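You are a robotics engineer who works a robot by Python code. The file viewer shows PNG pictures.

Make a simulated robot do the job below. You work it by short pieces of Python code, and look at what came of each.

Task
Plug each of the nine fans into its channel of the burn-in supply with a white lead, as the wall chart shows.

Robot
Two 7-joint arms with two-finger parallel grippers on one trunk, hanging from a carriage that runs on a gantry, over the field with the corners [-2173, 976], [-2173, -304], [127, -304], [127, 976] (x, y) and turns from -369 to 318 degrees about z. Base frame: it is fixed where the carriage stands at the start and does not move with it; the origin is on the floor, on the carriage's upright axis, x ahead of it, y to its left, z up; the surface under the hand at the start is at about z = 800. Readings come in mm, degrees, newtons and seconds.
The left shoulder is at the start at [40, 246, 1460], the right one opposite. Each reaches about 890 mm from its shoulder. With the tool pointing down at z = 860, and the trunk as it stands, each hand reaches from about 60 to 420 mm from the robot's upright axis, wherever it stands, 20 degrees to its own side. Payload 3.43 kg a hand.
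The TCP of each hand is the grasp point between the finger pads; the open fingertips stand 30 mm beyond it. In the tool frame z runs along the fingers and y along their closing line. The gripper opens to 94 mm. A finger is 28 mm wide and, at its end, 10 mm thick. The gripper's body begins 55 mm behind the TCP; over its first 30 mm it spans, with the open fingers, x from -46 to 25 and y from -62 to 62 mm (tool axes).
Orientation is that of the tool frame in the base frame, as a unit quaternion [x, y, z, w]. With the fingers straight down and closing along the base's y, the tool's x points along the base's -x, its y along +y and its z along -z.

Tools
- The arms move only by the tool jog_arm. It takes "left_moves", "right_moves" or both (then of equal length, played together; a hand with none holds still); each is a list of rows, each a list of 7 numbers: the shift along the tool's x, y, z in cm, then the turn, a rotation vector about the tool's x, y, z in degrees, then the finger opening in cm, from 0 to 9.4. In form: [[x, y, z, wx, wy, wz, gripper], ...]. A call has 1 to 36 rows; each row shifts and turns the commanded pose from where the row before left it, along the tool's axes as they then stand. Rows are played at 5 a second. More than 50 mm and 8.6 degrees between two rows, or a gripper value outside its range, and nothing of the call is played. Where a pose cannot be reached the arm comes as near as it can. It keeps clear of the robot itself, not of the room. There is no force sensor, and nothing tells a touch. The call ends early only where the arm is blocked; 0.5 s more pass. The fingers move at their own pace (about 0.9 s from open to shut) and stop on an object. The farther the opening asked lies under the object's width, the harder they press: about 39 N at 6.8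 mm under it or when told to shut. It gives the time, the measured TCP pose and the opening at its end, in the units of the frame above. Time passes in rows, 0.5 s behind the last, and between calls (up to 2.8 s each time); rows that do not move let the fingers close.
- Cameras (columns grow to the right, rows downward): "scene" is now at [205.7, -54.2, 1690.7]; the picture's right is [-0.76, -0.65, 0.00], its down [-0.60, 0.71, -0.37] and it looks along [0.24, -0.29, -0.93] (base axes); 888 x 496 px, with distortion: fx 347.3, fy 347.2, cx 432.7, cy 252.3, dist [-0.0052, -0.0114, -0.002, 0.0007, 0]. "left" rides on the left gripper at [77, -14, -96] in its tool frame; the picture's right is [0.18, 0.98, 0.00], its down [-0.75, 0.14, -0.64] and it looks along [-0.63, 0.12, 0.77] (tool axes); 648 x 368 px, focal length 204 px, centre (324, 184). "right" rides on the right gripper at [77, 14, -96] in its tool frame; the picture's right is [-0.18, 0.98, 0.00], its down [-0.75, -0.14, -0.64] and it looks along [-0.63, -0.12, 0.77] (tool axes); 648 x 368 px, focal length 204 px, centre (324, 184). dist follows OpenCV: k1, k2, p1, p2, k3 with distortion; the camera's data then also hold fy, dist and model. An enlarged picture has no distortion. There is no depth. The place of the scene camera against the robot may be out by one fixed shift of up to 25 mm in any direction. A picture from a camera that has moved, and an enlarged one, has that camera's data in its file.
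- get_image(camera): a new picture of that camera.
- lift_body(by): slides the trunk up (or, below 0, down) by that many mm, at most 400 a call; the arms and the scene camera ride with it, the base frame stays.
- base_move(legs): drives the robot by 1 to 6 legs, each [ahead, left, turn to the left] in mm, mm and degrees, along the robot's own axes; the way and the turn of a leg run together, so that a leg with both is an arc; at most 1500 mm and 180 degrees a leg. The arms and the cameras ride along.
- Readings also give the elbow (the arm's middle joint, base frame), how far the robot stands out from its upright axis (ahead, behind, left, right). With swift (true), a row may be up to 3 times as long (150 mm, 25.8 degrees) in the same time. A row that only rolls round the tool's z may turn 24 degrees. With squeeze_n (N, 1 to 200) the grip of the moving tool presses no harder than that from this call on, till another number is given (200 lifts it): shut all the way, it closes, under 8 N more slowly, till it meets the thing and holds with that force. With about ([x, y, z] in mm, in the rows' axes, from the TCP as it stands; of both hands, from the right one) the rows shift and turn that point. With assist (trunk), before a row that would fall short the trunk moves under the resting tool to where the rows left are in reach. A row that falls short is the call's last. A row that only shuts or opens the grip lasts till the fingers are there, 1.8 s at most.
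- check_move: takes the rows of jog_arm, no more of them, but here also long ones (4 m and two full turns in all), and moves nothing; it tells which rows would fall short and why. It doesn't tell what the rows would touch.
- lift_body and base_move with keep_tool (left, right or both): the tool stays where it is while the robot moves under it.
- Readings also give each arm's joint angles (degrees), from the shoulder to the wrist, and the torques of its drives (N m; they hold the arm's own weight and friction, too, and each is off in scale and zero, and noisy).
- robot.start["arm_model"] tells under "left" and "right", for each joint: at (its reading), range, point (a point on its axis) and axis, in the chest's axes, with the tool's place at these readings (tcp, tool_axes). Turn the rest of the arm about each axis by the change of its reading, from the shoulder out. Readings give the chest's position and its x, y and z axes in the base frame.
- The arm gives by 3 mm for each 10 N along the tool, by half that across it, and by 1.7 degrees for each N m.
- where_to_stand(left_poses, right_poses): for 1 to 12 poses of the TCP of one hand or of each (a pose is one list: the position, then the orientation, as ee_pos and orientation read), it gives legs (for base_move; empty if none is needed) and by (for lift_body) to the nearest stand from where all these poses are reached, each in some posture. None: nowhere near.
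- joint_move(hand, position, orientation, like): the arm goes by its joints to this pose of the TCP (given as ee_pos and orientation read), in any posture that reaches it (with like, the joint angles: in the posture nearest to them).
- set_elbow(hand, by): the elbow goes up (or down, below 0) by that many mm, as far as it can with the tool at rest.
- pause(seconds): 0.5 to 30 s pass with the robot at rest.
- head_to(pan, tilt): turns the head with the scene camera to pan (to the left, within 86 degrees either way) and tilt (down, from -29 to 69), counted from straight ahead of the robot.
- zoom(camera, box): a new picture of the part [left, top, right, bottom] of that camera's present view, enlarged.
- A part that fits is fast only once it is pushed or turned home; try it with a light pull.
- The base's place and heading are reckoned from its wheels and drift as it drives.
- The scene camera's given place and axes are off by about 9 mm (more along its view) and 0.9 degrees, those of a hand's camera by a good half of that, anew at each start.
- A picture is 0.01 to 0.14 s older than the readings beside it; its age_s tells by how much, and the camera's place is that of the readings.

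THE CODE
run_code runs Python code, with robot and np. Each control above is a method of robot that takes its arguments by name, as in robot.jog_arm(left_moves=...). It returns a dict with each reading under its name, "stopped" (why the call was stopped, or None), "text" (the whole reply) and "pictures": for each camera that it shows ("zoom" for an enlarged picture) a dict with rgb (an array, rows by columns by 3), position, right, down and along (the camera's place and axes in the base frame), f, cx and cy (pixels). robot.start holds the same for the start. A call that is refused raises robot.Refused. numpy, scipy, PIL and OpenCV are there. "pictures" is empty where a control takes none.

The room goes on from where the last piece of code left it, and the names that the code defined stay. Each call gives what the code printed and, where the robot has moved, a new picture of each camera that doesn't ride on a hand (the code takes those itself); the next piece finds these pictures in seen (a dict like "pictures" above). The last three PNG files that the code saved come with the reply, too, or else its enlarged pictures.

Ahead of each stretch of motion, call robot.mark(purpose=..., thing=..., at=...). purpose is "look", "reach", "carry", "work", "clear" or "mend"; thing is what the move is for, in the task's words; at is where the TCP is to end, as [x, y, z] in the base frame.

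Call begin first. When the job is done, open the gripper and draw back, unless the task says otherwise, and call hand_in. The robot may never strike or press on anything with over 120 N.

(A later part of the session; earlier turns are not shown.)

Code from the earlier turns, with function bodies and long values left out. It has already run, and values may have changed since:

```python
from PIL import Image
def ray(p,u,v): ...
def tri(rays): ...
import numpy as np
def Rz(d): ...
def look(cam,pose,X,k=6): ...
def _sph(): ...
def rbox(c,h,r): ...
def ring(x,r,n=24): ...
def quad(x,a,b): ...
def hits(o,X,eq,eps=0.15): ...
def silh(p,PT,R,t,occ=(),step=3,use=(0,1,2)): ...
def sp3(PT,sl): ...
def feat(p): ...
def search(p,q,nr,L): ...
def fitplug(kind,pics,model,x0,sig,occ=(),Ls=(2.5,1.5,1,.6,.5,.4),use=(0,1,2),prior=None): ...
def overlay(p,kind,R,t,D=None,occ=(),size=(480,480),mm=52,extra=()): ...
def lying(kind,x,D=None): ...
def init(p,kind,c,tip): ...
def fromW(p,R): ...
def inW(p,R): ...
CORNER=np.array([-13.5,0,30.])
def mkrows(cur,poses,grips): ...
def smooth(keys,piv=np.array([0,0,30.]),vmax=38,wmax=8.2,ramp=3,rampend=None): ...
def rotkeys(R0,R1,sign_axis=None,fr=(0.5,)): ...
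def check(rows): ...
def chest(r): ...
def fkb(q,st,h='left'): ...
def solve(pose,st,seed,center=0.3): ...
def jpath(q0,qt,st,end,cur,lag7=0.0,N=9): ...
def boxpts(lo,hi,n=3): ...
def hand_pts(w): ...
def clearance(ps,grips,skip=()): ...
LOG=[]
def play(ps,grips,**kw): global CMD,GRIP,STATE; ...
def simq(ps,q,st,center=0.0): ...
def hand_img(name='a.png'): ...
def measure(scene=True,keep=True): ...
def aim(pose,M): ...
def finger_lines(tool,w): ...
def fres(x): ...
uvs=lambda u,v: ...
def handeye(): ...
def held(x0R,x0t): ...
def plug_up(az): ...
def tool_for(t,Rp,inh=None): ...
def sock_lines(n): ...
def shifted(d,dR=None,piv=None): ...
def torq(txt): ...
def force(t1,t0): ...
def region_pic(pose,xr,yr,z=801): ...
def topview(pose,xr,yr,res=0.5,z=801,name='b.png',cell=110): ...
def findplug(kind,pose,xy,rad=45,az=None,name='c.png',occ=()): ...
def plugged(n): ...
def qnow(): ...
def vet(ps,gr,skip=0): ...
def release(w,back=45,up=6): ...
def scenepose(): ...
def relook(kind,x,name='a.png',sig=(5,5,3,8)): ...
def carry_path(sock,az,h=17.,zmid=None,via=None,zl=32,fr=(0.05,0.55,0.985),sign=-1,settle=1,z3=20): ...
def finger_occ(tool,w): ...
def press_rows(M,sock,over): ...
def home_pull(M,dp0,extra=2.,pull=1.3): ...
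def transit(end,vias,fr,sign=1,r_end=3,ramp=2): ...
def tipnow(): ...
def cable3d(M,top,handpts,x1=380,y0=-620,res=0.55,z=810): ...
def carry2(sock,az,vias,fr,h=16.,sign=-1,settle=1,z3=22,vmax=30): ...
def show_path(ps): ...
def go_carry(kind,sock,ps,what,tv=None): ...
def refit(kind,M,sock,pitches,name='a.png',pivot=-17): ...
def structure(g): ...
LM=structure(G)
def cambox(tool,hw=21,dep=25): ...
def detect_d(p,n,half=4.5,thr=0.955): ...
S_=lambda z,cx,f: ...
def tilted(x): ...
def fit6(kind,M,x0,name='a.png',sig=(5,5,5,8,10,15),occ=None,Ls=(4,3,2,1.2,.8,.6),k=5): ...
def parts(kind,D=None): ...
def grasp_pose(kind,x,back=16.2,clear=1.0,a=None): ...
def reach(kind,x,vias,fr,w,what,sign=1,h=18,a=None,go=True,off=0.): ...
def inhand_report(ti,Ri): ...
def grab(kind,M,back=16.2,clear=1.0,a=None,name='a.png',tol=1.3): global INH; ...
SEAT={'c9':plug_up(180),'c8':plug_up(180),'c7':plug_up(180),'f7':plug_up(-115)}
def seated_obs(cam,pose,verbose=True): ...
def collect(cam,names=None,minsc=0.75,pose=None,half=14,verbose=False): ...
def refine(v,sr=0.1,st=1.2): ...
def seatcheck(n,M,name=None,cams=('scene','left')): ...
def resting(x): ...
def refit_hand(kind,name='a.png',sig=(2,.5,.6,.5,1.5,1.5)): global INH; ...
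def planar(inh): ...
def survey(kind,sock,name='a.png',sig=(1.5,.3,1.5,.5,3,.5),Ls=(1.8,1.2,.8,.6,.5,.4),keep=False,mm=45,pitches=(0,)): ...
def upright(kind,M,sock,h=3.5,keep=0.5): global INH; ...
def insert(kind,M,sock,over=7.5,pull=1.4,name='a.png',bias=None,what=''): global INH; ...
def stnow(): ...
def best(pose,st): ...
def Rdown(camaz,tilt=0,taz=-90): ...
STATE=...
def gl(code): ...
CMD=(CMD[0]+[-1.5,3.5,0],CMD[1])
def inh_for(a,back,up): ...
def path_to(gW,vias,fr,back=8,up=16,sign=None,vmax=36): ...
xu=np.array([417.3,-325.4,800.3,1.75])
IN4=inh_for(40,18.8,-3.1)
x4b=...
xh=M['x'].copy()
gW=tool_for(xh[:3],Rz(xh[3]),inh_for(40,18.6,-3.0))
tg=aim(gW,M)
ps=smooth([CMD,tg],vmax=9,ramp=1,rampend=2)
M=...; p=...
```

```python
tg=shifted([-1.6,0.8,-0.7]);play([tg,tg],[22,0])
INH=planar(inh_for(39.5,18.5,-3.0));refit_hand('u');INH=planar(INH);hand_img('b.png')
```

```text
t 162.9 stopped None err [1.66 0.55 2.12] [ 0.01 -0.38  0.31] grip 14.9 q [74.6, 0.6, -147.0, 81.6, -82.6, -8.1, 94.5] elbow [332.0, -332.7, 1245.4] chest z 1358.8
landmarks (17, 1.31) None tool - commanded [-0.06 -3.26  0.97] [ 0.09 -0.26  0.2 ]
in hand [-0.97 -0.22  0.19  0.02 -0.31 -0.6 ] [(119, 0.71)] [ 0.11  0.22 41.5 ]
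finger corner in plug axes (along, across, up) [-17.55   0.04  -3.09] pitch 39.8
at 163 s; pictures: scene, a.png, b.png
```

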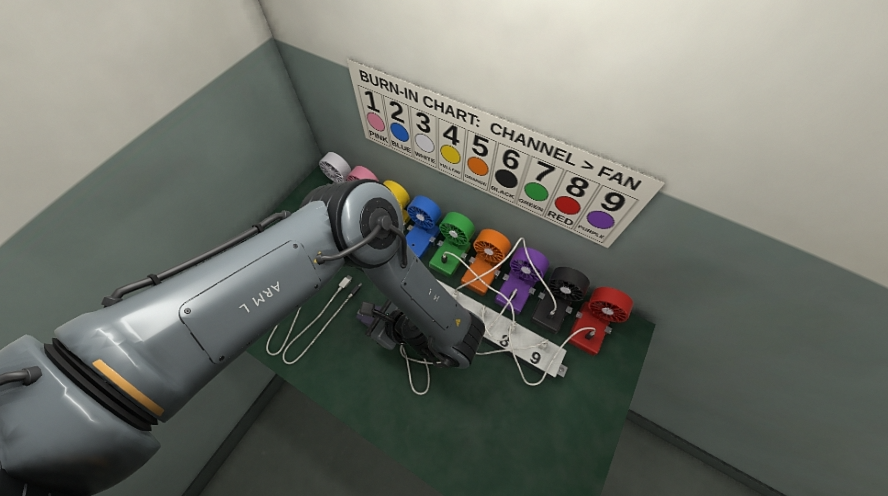

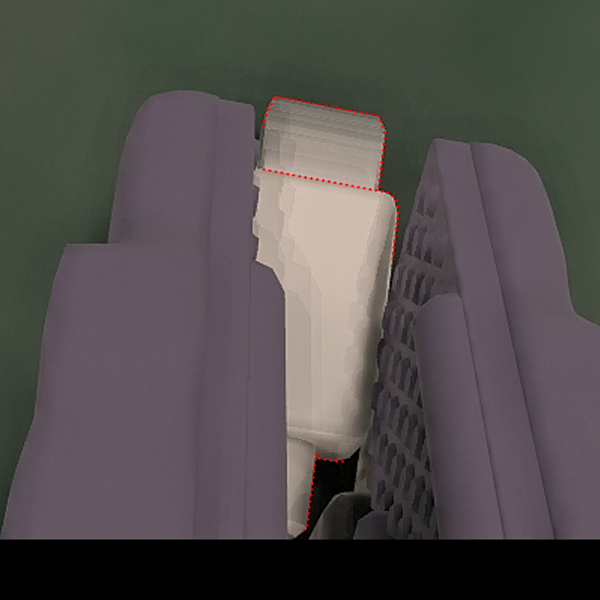

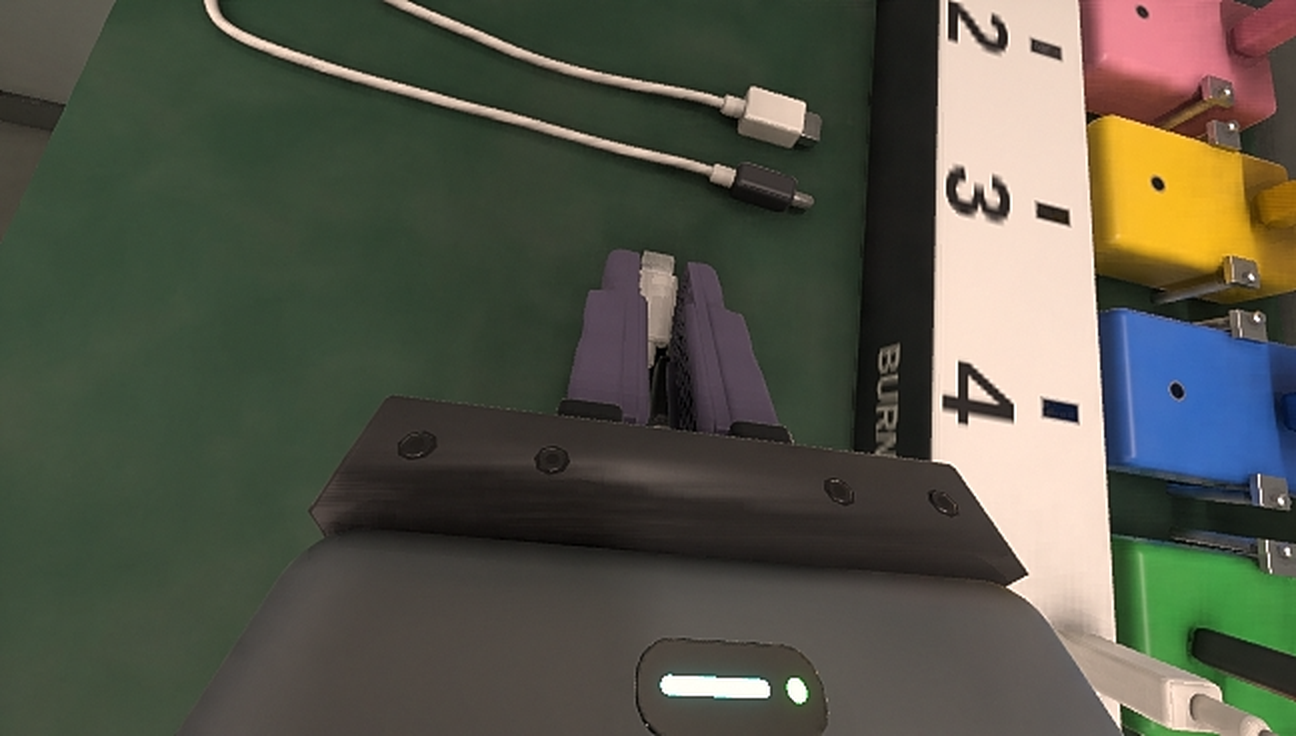

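```python
ps=carry2('c4',180,[lambda A,B:A+[-3,-2,32],lambda A,B:[404,-368,862],lambda A,B:[B[0]+3,B[1]+30,874]],(0.1,0.45,0.85),h=16,sign=0,z3=14,vmax=26)
show_path(ps)
if vet(ps,0,skip=2): M=go_carry('u','c4',ps,'the USB plug to channel 4')
```

```text
[[417, -323, 814], [415, -325, 835], [412, -332, 845], [409, -344, 853], [406, -359, 859], [403, -372, 863], [399, -385, 867], [395, -400, 871], [392, -414, 873], [389, -429, 874], [387, -450, 871], [386, -458, 862], [386, -459, 854], [386, -459, 854]]
14 rows; every row is in reach {'finger': (16.3, 'supply', 11), 'body': (48.0, 'head3', 10), 'cam': (44.1, 'supply', 11)}
t 166.5 stopped None err [-1.35  0.92  1.01] [-0.11  0.07  0.04] grip 14.9 q [74.0, 54.4, -114.4, 75.8, -33.2, 35.4, 29.2] elbow [604.1, -220.9, 1285.8] chest z 1356.6
landmarks (12, 1.36) (28, 0.39) tool - commanded [-0.58 -1.4  -0.79] [-0.01  0.03 -0.01]
fit [ 0.36 -0.15 -0.63  0.04  0.09 -0.07] [0.09 0.06 0.14 0.48 0.5  0.18] [(108, 0.72), (64, 0.67)]
tip - socket [-1.26 -1.57  5.57] face - socket [-1.24 -1.56 14.87] axis [ -0.13  -0.08 -57.3 ] width dir [ 0.05 57.3  -0.08]
at 167 s; pictures: scene, a.png, b.png, c.png
```

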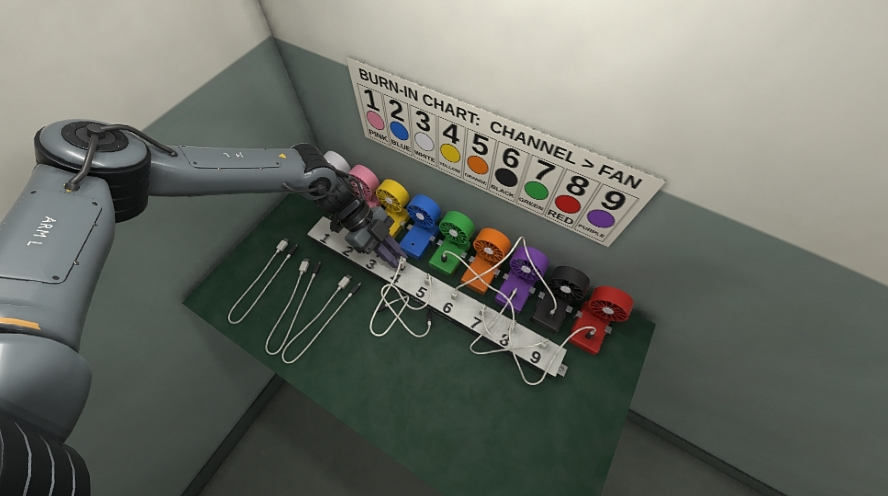

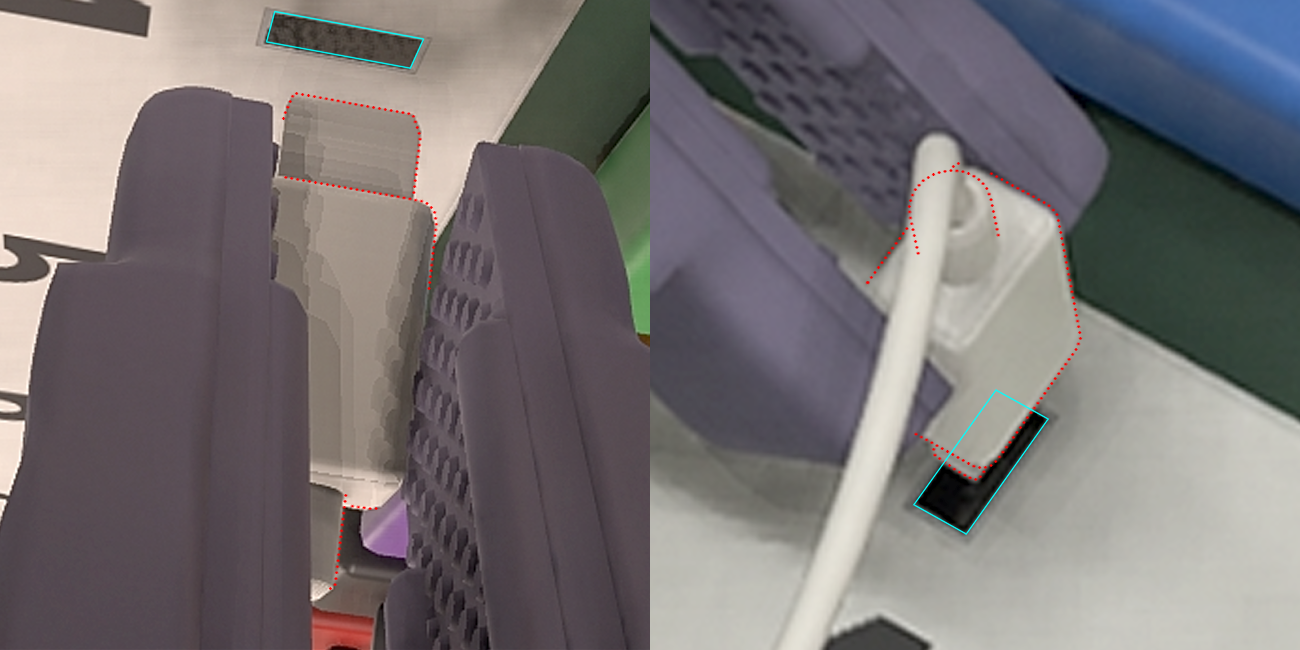

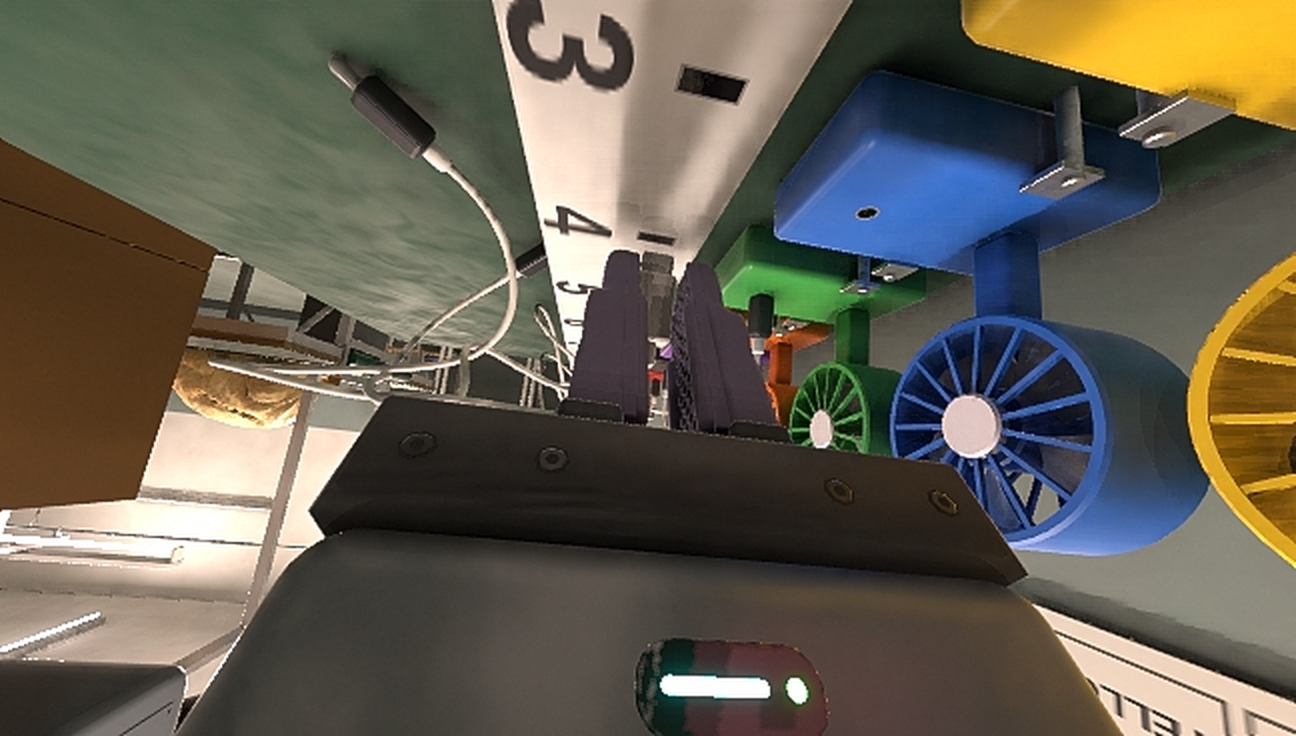

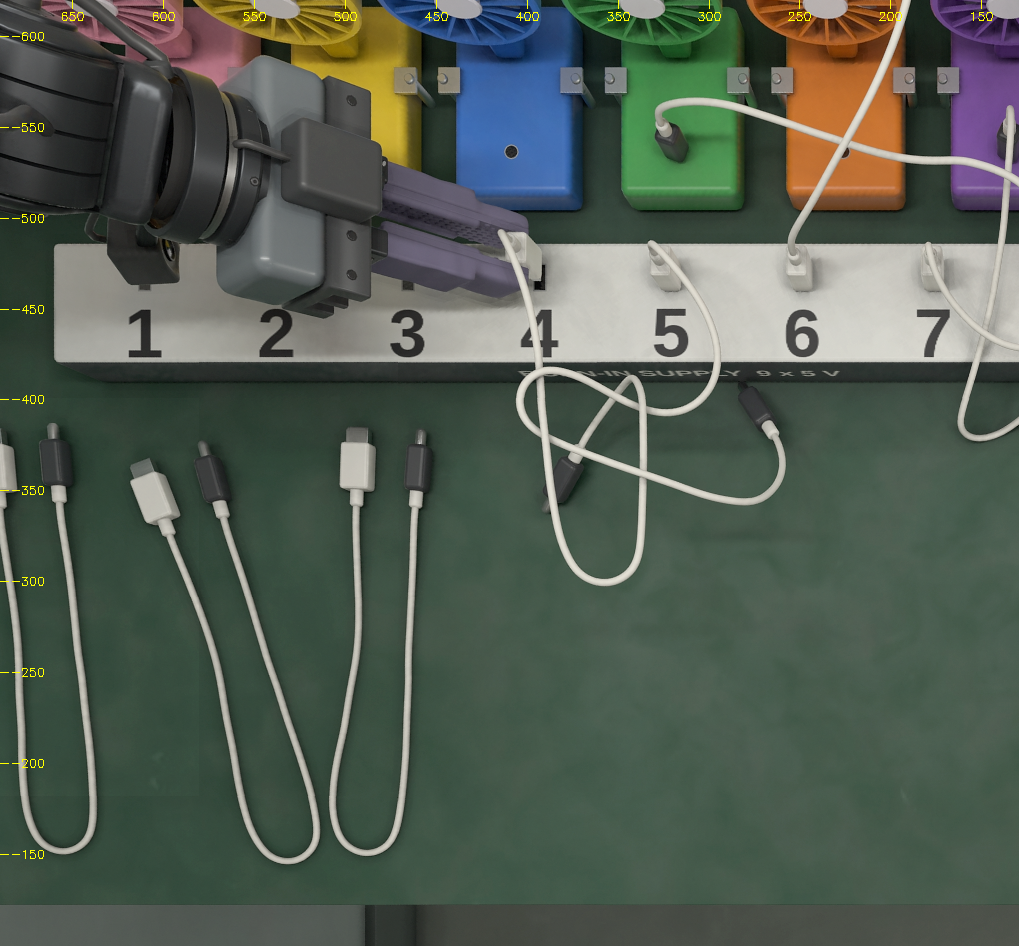

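```python
inhand_report(*M['inh'])
M=insert('u',M,'c4',over=8,what='USB plug into channel 4');inhand_report(*M['inh'])
topview(M['scene'],(220,480),(-480,-280),0.25,name='c.png',z=850);hand_img('b.png')
```

```text
finger corner in plug axes (along, across, up) [-17.9    0.13  -2.48] pitch 39.7
t 168.7 stopped None err [-1.91 -0.45 -0.02] [ 0.11 -0.19 -0.04] grip 14.9 q [72.7, 52.8, -115.8, 73.4, -30.9, 36.4, 29.4] elbow [595.2, -226.8, 1280.3] chest z 1358.3
force [1.63 0.14 5.54]
landmarks (11, 1.86) (26, 0.36) tool - commanded [-0.87 -1.78 -1.41] [ 0.29 -0.07 -0.12]
fit [-0.05  0.17  0.15 -0.01  0.19  0.03] [0.16 0.08 0.28 0.49 0.96 0.28] [(67, 0.67), (57, 0.44)]
tip - socket [-0.12  0.06 -8.51] face - socket [-0.09  0.02  0.79] axis [ -0.21   0.25 -57.3 ] width dir [ 0.14 57.3   0.25]
give [-0.29 -0.38 -0.62]
finger corner in plug axes (along, across, up) [-17.83  -0.03  -2.66] pitch 39.5
at 169 s; pictures: scene, a.png, c.png, b.png
```

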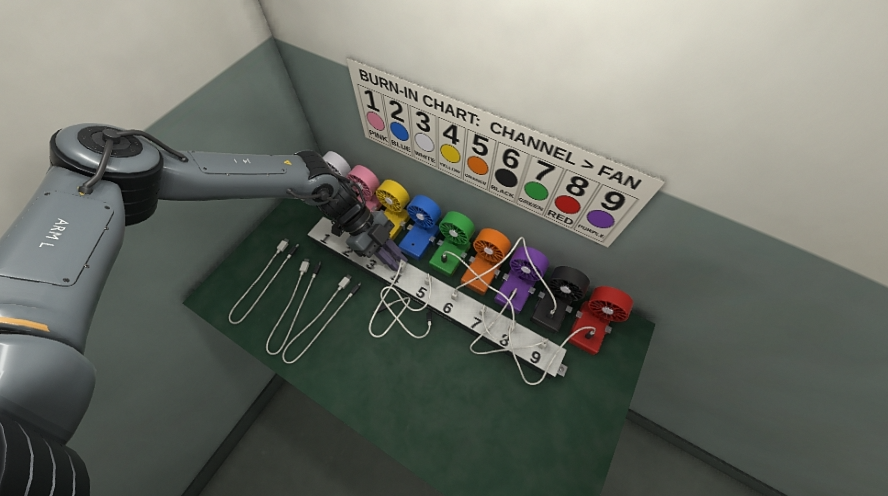

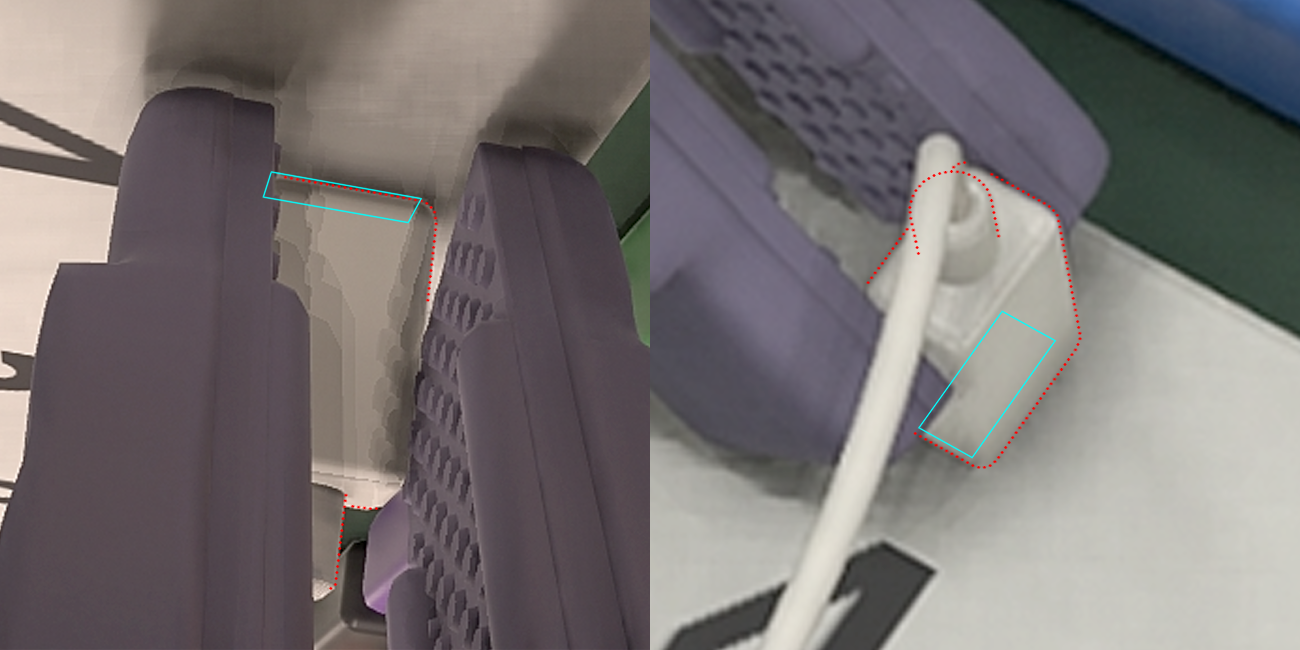

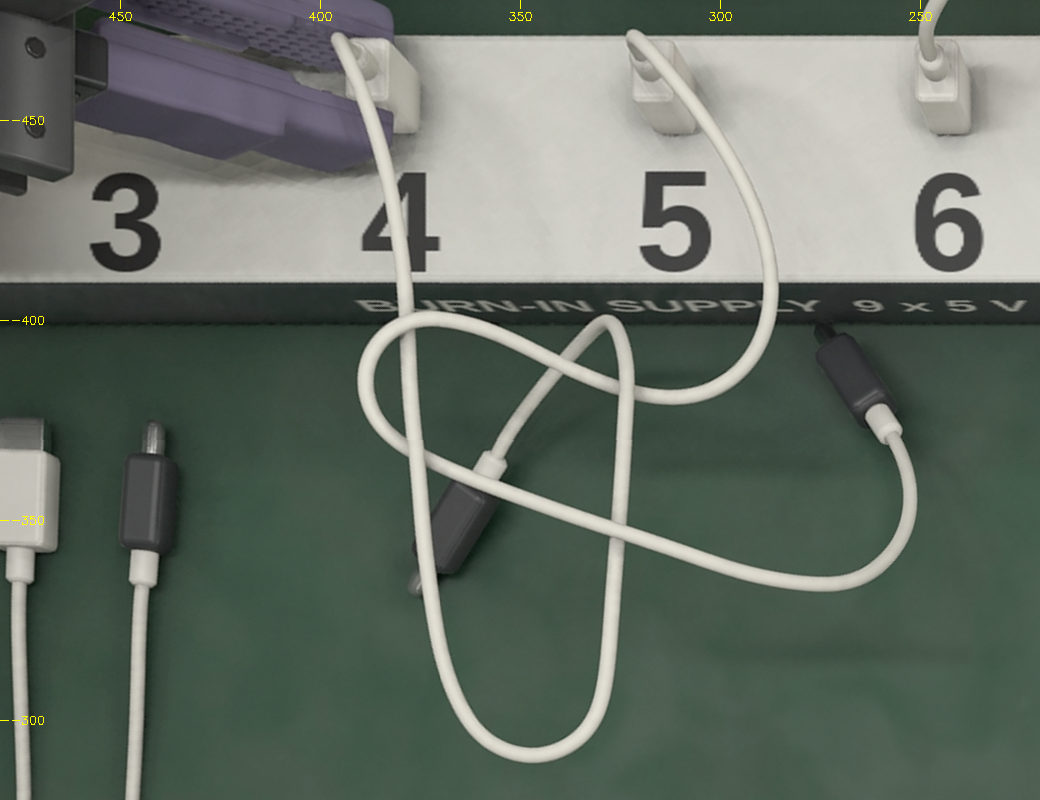

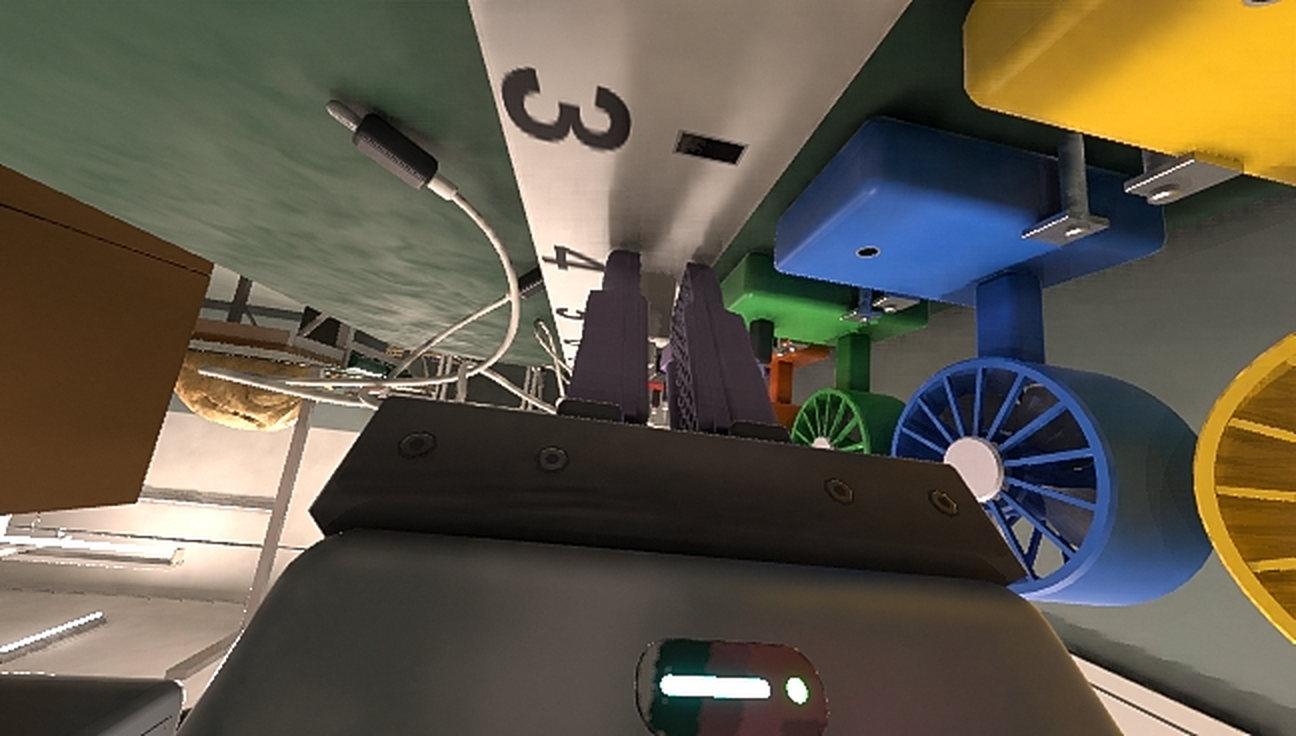

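```python
IN=inh_for(30,16.6,-4.2);gW=tool_for(M['tp'],M['Rp'],IN);dp_=M['dp']+[0,0,0.6]
tg=fromW(gW[0]-dp_,M['dR'].T@gW[1]);mid=smooth([CMD,tg],vmax=10,wmax=6,ramp=1,rampend=1);print(len(mid))
ps=[CMD]+mid+[tg];gr=[20.5]*(len(ps)-1)+[0]
if vet(ps,20.5):
    robot.mark(purpose='mend',thing='take the USB plug in channel 4 higher up to press it home',at=tg[0].tolist());play(ps,gr)
    INH=IN;M=survey('u','c4',sig=(1.5,.3,1.5,.5,2,.5));inhand_report(*M['inh'])
```

```text
2
4 rows; every row is in reach {'finger': (2.8, 'supply', 0), 'body': (49.6, 'head3', 3), 'cam': (30.6, 'supply', 0)}
t 171.1 stopped None err [-1.27  1.03  1.61] [ 0.26  0.1  -0.04] grip 14.9 q [76.7, 52.3, -117.2, 78.7, -36.3, 25.5, 31.5] elbow [597.6, -231.9, 1293.0] chest z 1358.7
landmarks (11, 1.74) (27, 0.39) tool - commanded [-0.08 -2.25 -0.26] [0.38 0.04 0.03]
fit [ 0.84  0.13 -0.99  0.    0.06  0.45] [0.25 0.09 0.29 0.48 1.06 0.29] [(69, 0.8), (53, 0.45)]
tip - socket [-0.43 -0.12 -8.74] face - socket [-0.37 -0.24  0.56] axis [ -0.38   0.79 -57.29] width dir [-0.   57.29  0.79]
finger corner in plug axes (along, across, up) [-17.43  -0.06  -3.22] pitch 29.9
at 171 s; pictures: scene, a.png
```

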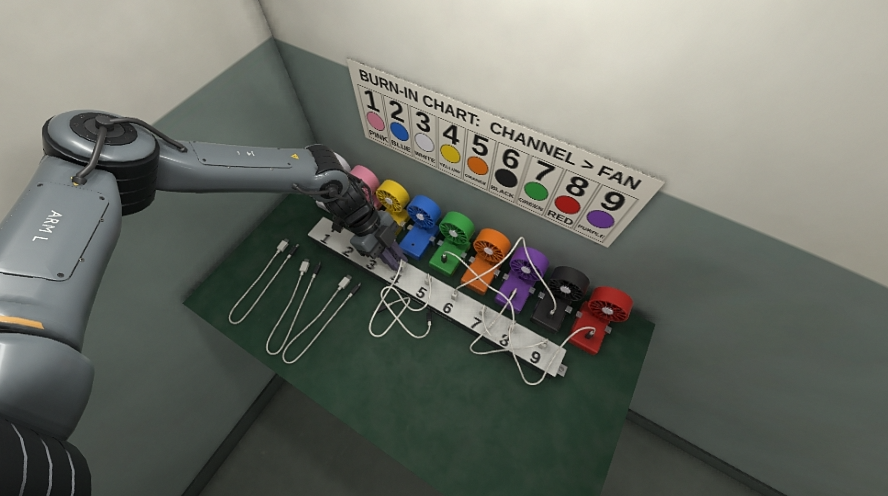

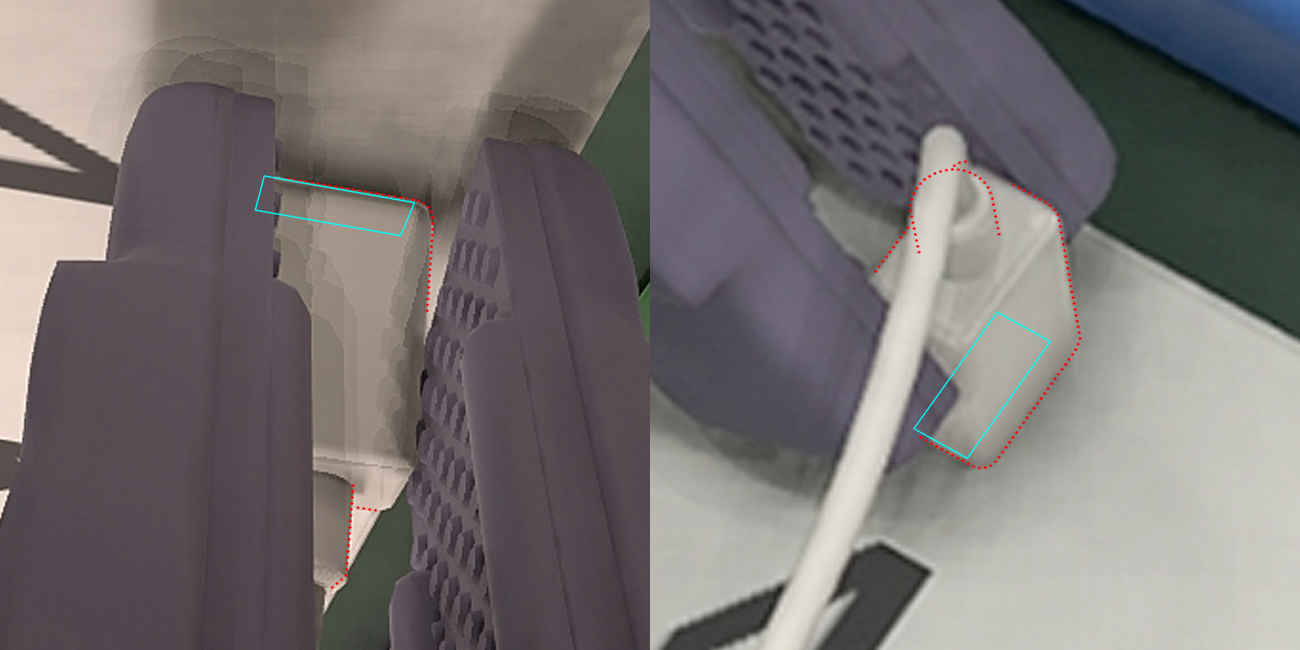

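```python
def press(kind,M,sock,over=7.5,pull=1.4,what=''):
    global INH
    INH=M['inh'];T0_=torq(LOG[-1][1]);dp0=M['dp'].copy();fw=M['tool'][1][:,2]*[1,1,0];fw/=np.linalg.norm(fw);h=max(0,(M['tp']-LM[sock])[2])
    zs=[h+over*0.45,h+over,h+over,h+over*0.4,h-pull,h-pull]
    ps=[shifted(np.array([0,0,-z])+fw*0.09*max(0,z-h+(2 if i<3 else 0))) for i,z in enumerate(zs)]
    c=check(mkrows(CMD,ps,[0]*len(ps)))
    if not c.startswith('every'): print(c);return M
    robot.mark(purpose='work',thing='press the plug home and pull lightly: '+what,at=shifted([0,0,-h])[0].tolist())
    play(ps,0);print('force',force(torq(LOG[-1][1]),T0_))
    M2=survey(kind,sock,sig=(1,.3,1,.5,1.5,.5),Ls=(1.2,.8,.6,.5,.4));print('give',M2['dp']-dp0);SEAT[sock]=M2['Rp'];return M2
M=press('u',M,'c4',over=8.5,pull=1.0,what='USB plug in channel 4');inhand_report(*M['inh'])
```

```text
t 172.4 stopped None err [-1.47  0.43  0.07] [ 0.15  0.1  -0.01] grip 14.9 q [76.5, 52.5, -116.9, 78.8, -36.4, 25.3, 31.3] elbow [597.0, -234.3, 1291.3] chest z 1358.3
force [-1.21 -0.8  -2.64]
landmarks (11, 1.81) (27, 0.41) tool - commanded [-0.08 -2.11 -1.3 ] [0.27 0.04 0.01]
fit [-0.11  0.03  0.15  0.04 -0.08 -0.03] [0.24 0.08 0.28 0.48 0.96 0.26] [(69, 0.88), (53, 0.42)]
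tip - socket [-0.27 -0.04 -9.24] face - socket [-0.22 -0.15  0.06] axis [ -0.3    0.65 -57.3 ] width dir [ 0.07 57.3   0.65]
give [-0.01  0.13 -1.05]
finger corner in plug axes (along, across, up) [-17.33  -0.09  -3.35] pitch 30.0
at 172 s; pictures: scene, a.png
```

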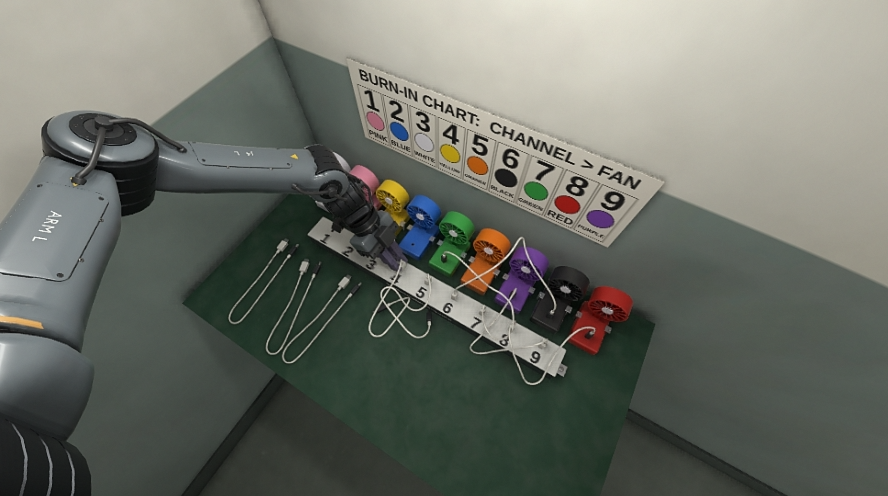

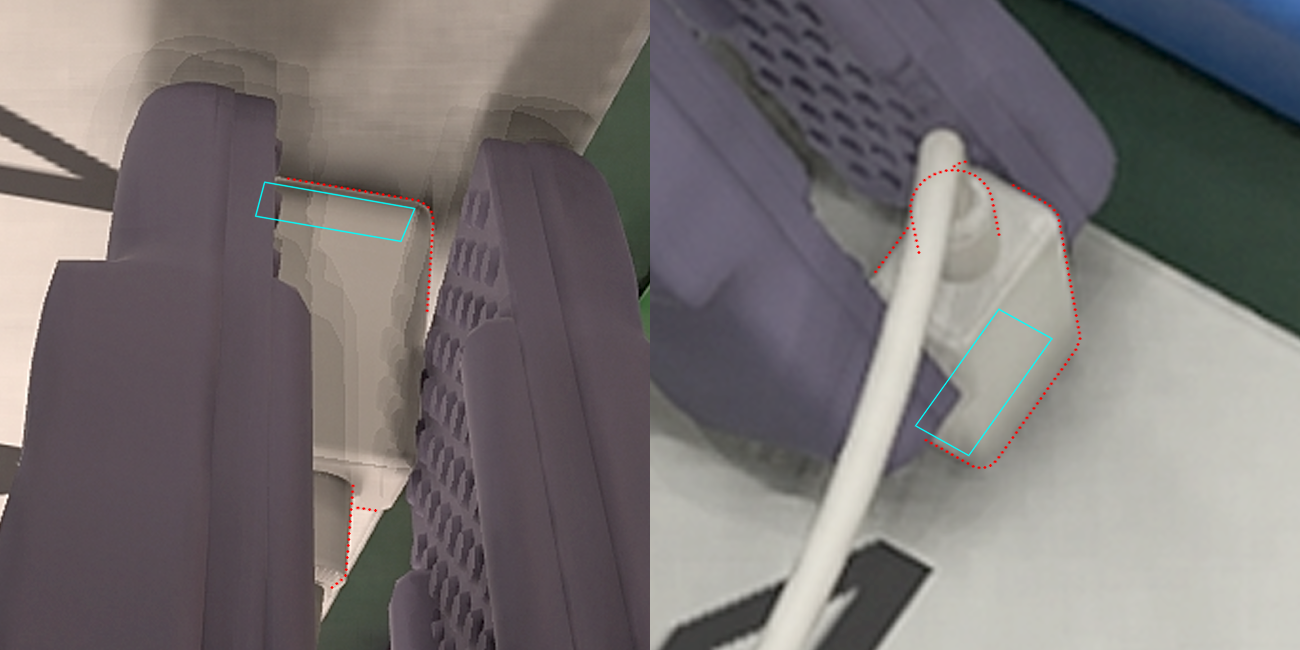

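```python
release(24,back=65);plugged('c4')
M=measure(keep=False)
pH=look('left',M['left'],np.array([335,-365,850.]),2.4);Image.fromarray(pH['rgb']).resize((1296,736),Image.LANCZOS).save('a.png')
pS=look('scene',M['scene'],np.array([335,-380,850.]),5);Image.fromarray(pS['rgb']).resize((1332,int(pS['rgb'].shape[0]*1.5)),Image.LANCZOS).save('c.png')
hand_img('b.png')
```

```text
t 174.1 stopped None err [-0.35 -0.1   0.34] [0.04 0.1  0.02] grip 23.8 q [85.6, 58.9, -118.6, 83.9, -43.0, 28.0, 29.8] elbow [619.9, -208.4, 1328.4] chest z 1358.6
landmarks (11, 1.41) (31, 0.41) tool - commanded [ 0.95 -2.52 -0.77] [0.27 0.02 0.01]
at 174 s; pictures: scene, a.png, c.png, b.png
```

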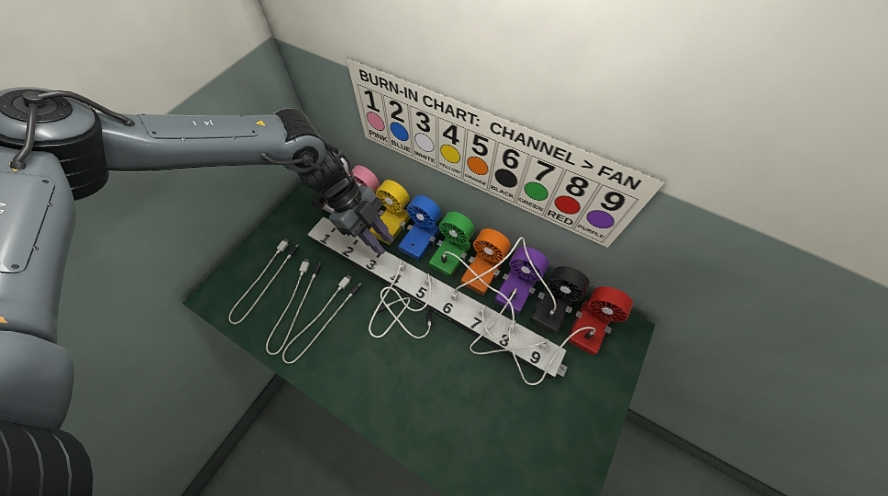

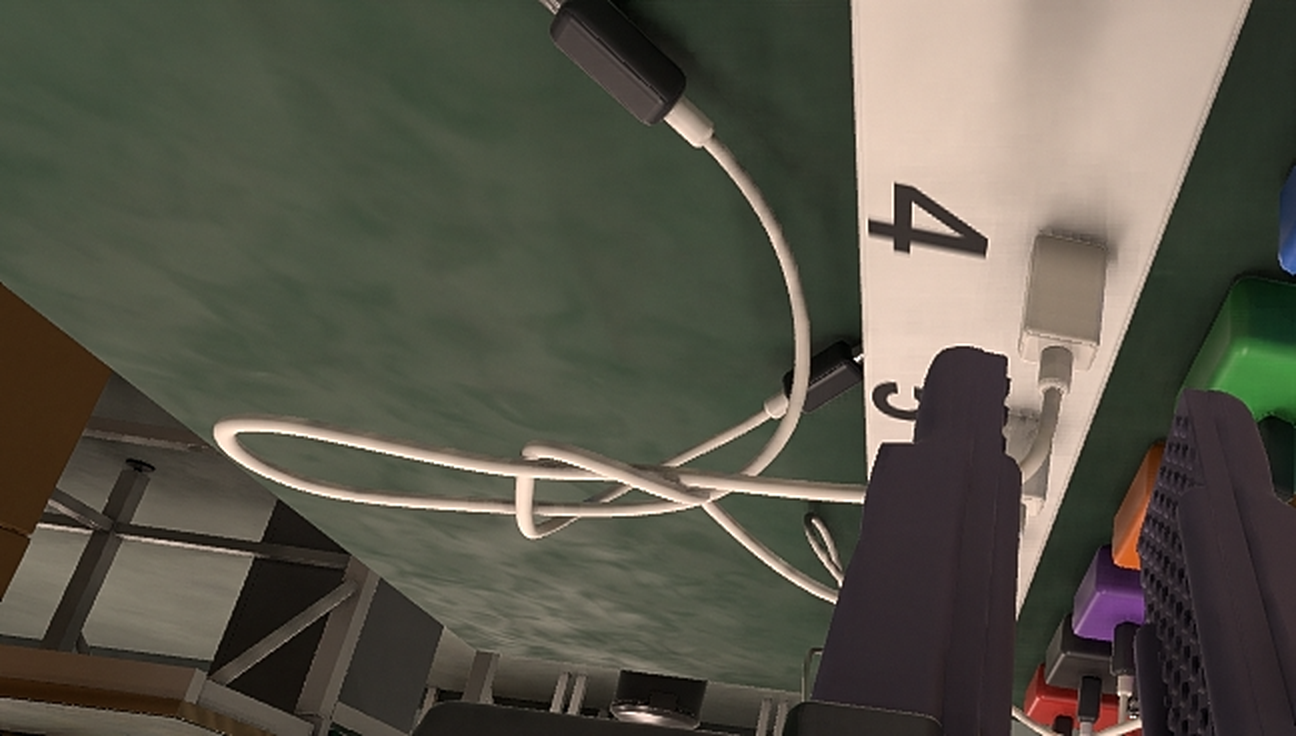

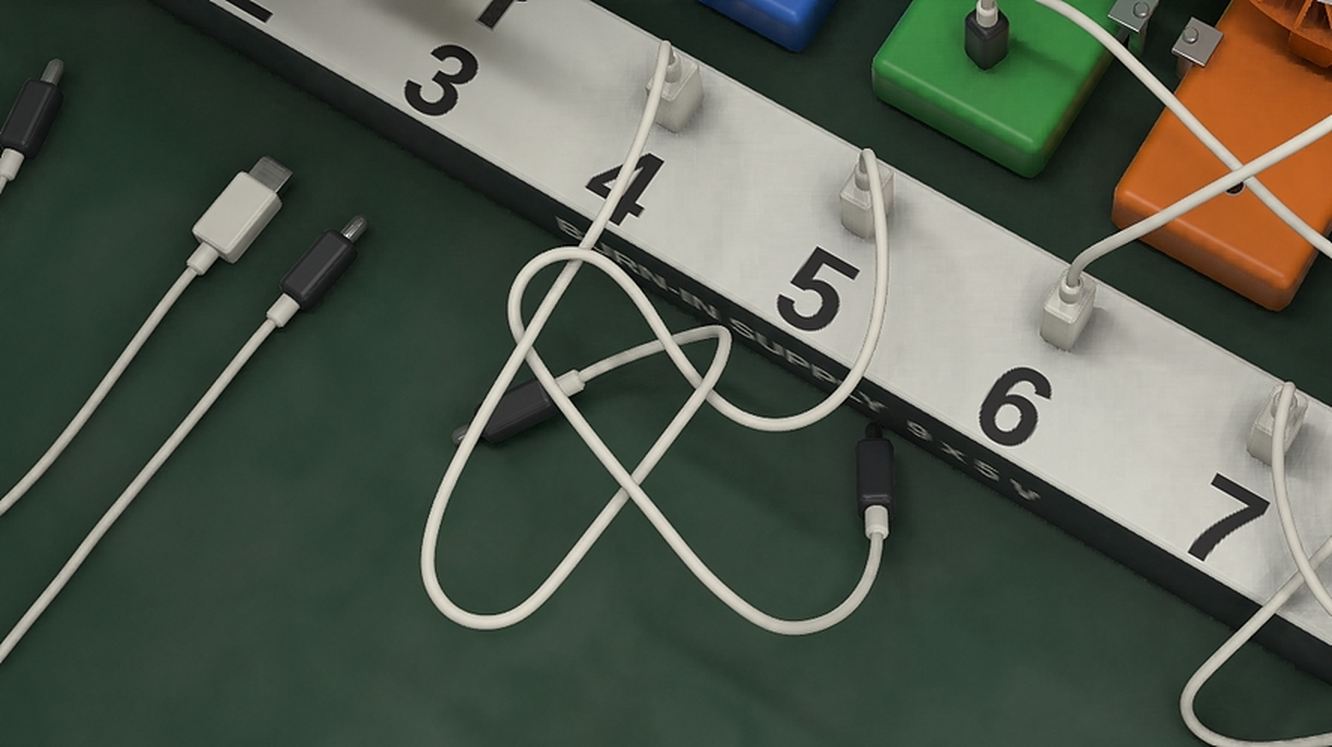

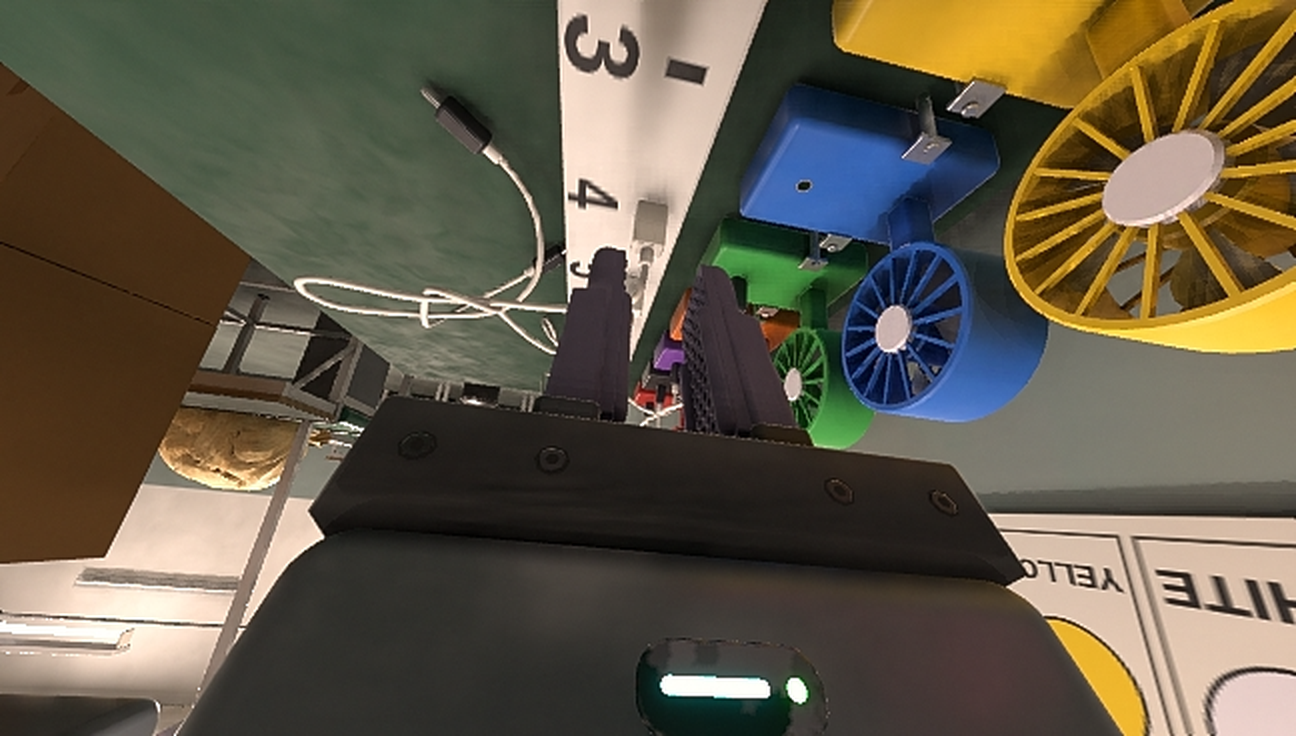

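```python
from scipy.interpolate import splprep,splev
def dens(pts,n=200):
    P=np.array(pts,float);t,_=splprep(P.T,s=0,k=3 if len(P)>3 else 1);return np.array(splev(np.linspace(0,1,n),t)).T
def recon(pS,trS,sS,pH,trH,sH,n=70):
    A=dens(trS,n)/sS;Bq=dens(trH,300)/sH
    rS=[ray(pS,*a) for a in A];rH=[ray(pH,*b) for b in Bq]
    oS=rS[0][0];oH=rH[0][0];dS=np.array([r[1] for r in rS]);dH=np.array([r[1] for r in rH]);w=oS-oH
    b=dS@dH.T;d=(dS@w)[:,None];e=(dH@w)[None];s=(b*e-d)/(1-b*b);t=(e-b*d)/(1-b*b)
    X=oS+s[...,None]*dS[:,None];Y=oH+t[...,None]*dH[None];E=np.minimum(np.linalg.norm(X-Y,axis=2),12)**2+1e3*((X[...,2]<790)|(X[...,2]>1080))
    C=E[0].copy();bk=[]
    for i in range(1,n):
        T=np.linalg.norm(X[i][:,None]-X[i-1][None],axis=2)**2*0.03+C[None]+1e4*(np.arange(300)[:,None]<np.arange(300)[None]);bk.append(T.argmin(1));C=T.min(1)+E[i]
    j=C.argmin();js=[j]
    for k in bk[::-1]: j=k[j];js.append(j)
    js=js[::-1];return np.array([X[i,j] for i,j in enumerate(js)]),np.sqrt([E[i,j] for i,j in enumerate(js)])
L4s=[(665,42),(655,95),(630,160),(600,225),(560,285),(520,355),(480,420),(445,490),(428,555),(440,603),(487,623),(535,600),(580,550),(630,485),(680,420),(715,370),(724,338),(705,330),(670,342),(620,360),(585,376)]
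L4h=[(1030,470),(960,493),(865,492),(760,485),(650,475),(520,467),(420,450),(320,430),(250,425),(222,435),(240,458),(300,483),(400,500),(520,510),(620,510),(700,498),(760,468),(795,410),(803,330),(780,245),(745,185),(708,140)]
L5s=[(881,270),(872,345),(850,388),(815,415),(770,424),(725,407),(690,372),(655,320),(620,275),(575,254),(535,265),(515,305),(530,355),(570,408),(630,485),(690,560),(740,610),(795,627),(845,610),(872,570),(877,535)]
L5h=[(900,612),(835,598),(770,560),(715,510),(660,488),(600,468),(550,452),(527,455),(522,500),(535,535),(575,520),(640,483),(700,448),(765,412)]
K4,e4=recon(pS,L4s,1.5,pH,L4h,2);K5,e5=recon(pS,L5s,1.5,pH,L5h,2)
for K,e in((K4,e4),(K5,e5)): print(np.c_[K,e][::3].round().astype(int).tolist(),K[-1].round(),np.linalg.norm(np.diff(K,axis=0),axis=1).sum())
def init6(f,b):
    f=np.array(f);b=np.array(b);u=(f-b)/np.linalg.norm(f-b);return np.r_[f,np.degrees(np.arctan2(u[1],u[0])),np.degrees(np.arcsin(-u[2])),0]
def fitroll(kind,M,x0,name=None,cams=('scene','left'),rolls=(-40,-20,0,20,40),occ=None):
    c=x0[:3]-tilted(x0)[0][:,0]*12;pl=[]
    for cam in cams:
        try: pl.append(look(cam,M[cam],c,6 if cam=='scene' else 5))
        except Exception as ex: print(cam,ex)
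    occ=finger_occ(M['tool'],STATE['left_grip_width']+.8)+(occ or []);rs=[]
    for ro in rolls:
        x,sd,info=fitplug(kind,pl,tilted,np.r_[x0[:5],x0[5]+ro],(5,5,5,8,10,15),occ=occ,Ls=(3,2,1.2,.8,.6,.5));rs.append((sum(i[1]*min(i[0],100) for i in info),x,sd,info))
    for r_ in rs: print('  ',round(r_[0]),r_[1].round(1),r_[3])
    x=max(rs,key=lambda t:t[0])[1];im=np.hstack([overlay(p,kind,*tilted(x),occ=occ,size=(450,450),mm=65) for p in pl])
    if name: Image.fromarray(im).save(name)
    return x,im
T=lambda s_,h_:tri([ray(pS,s_[0]/1.5,s_[1]/1.5),ray(pH,h_[0]/2,h_[1]/2)])[0]
x4b,i1=fitroll('b',M,init6(T((482,425),(568,14)),T((555,390),(665,100))))
x5b,i2=fitroll('b',M,init6(T((875,443),(850,358)),T((876,508),(795,397))))
Image.fromarray(np.vstack([i1,i2])).save('a.png')
```

```text
[[382, -457, 887, 0], [374, -440, 891, 0], [370, -424, 891, 0], [366, -409, 891, 0], [364, -393, 891, 0], [363, -378, 892, 0], [362, -363, 893, 0], [360, -349, 894, 0], [360, -334, 893, 0], [358, -321, 892, 0], [356, -307, 890, 0], [350, -294, 890, 0], [338, -286, 890, 0], [325, -289, 889, 0], [319, -302, 888, 0], [317, -315, 887, 0], [317, -329, 886, 1], [316, -344, 884, 0], [316, -359, 881, 0], [316, -374, 877, 0], [322, -394, 862, 1], [344, -398, 829, 0], [357, -388, 816, 0], [368, -377, 809, 0]] [ 368. -377.  809.] 389.5984470573129
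[[290, -428, 887, 0], [283, -416, 884, 0], [280, -403, 879, 0], [283, -391, 873, 0], [293, -381, 868, 0], [306, -376, 870, 0], [319, -377, 875, 1], [331, -381, 881, 0], [343, -386, 887, 1], [356, -388, 892, 0], [368, -382, 896, 0], [372, -370, 895, 0], [365, -359, 892, 0], [351, -351, 893, 0], [338, -347, 891, 0], [325, -343, 889, 0], [312, -338, 886, 0], [300, -334, 883, 0], [288, -331, 880, 0], [275, -329, 874, 0], [264, -333, 861, 0], [257, -346, 843, 0], [257, -363, 825, 0], [263, -379, 816, 1]] [ 263. -379.  816.] 355.0000325713125
   140 [ 388.7 -348.4  801.2   53.9   13.    -5.3] [(94, 0.64), (227, 0.8)]
   144 [ 388.8 -348.4  801.2   53.9   12.9   -5.1] [(96, 0.66), (225, 0.81)]
   144 [ 388.8 -348.4  801.2   53.9   12.9   -4.4] [(96, 0.67), (225, 0.8)]
   145 [ 388.8 -348.5  801.3   53.8   12.8   -3.1] [(96, 0.67), (227, 0.81)]
   129 [ 389.1 -348.6  801.5   53.4   12.4    7.5] [(97, 0.51), (227, 0.8)]
   106 [ 280.8 -405.3  800.9  -56.    23.6  -11.8] [(84, 0.48), (122, 0.66)]
   119 [ 280.6 -405.4  800.7  -56.3   23.8   -2.9] [(84, 0.67), (123, 0.63)]
   127 [ 280.5 -405.4  800.7  -56.4   23.9    0.7] [(84, 0.79), (123, 0.61)]
   130 [ 280.6 -405.4  800.7  -56.3   23.8    2.2] [(84, 0.82), (123, 0.61)]
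   122 [ 280.7 -405.4  800.8  -56.1   23.8    5.3] [(85, 0.74), (123, 0.59)]
at 174 s; pictures: a.png
```

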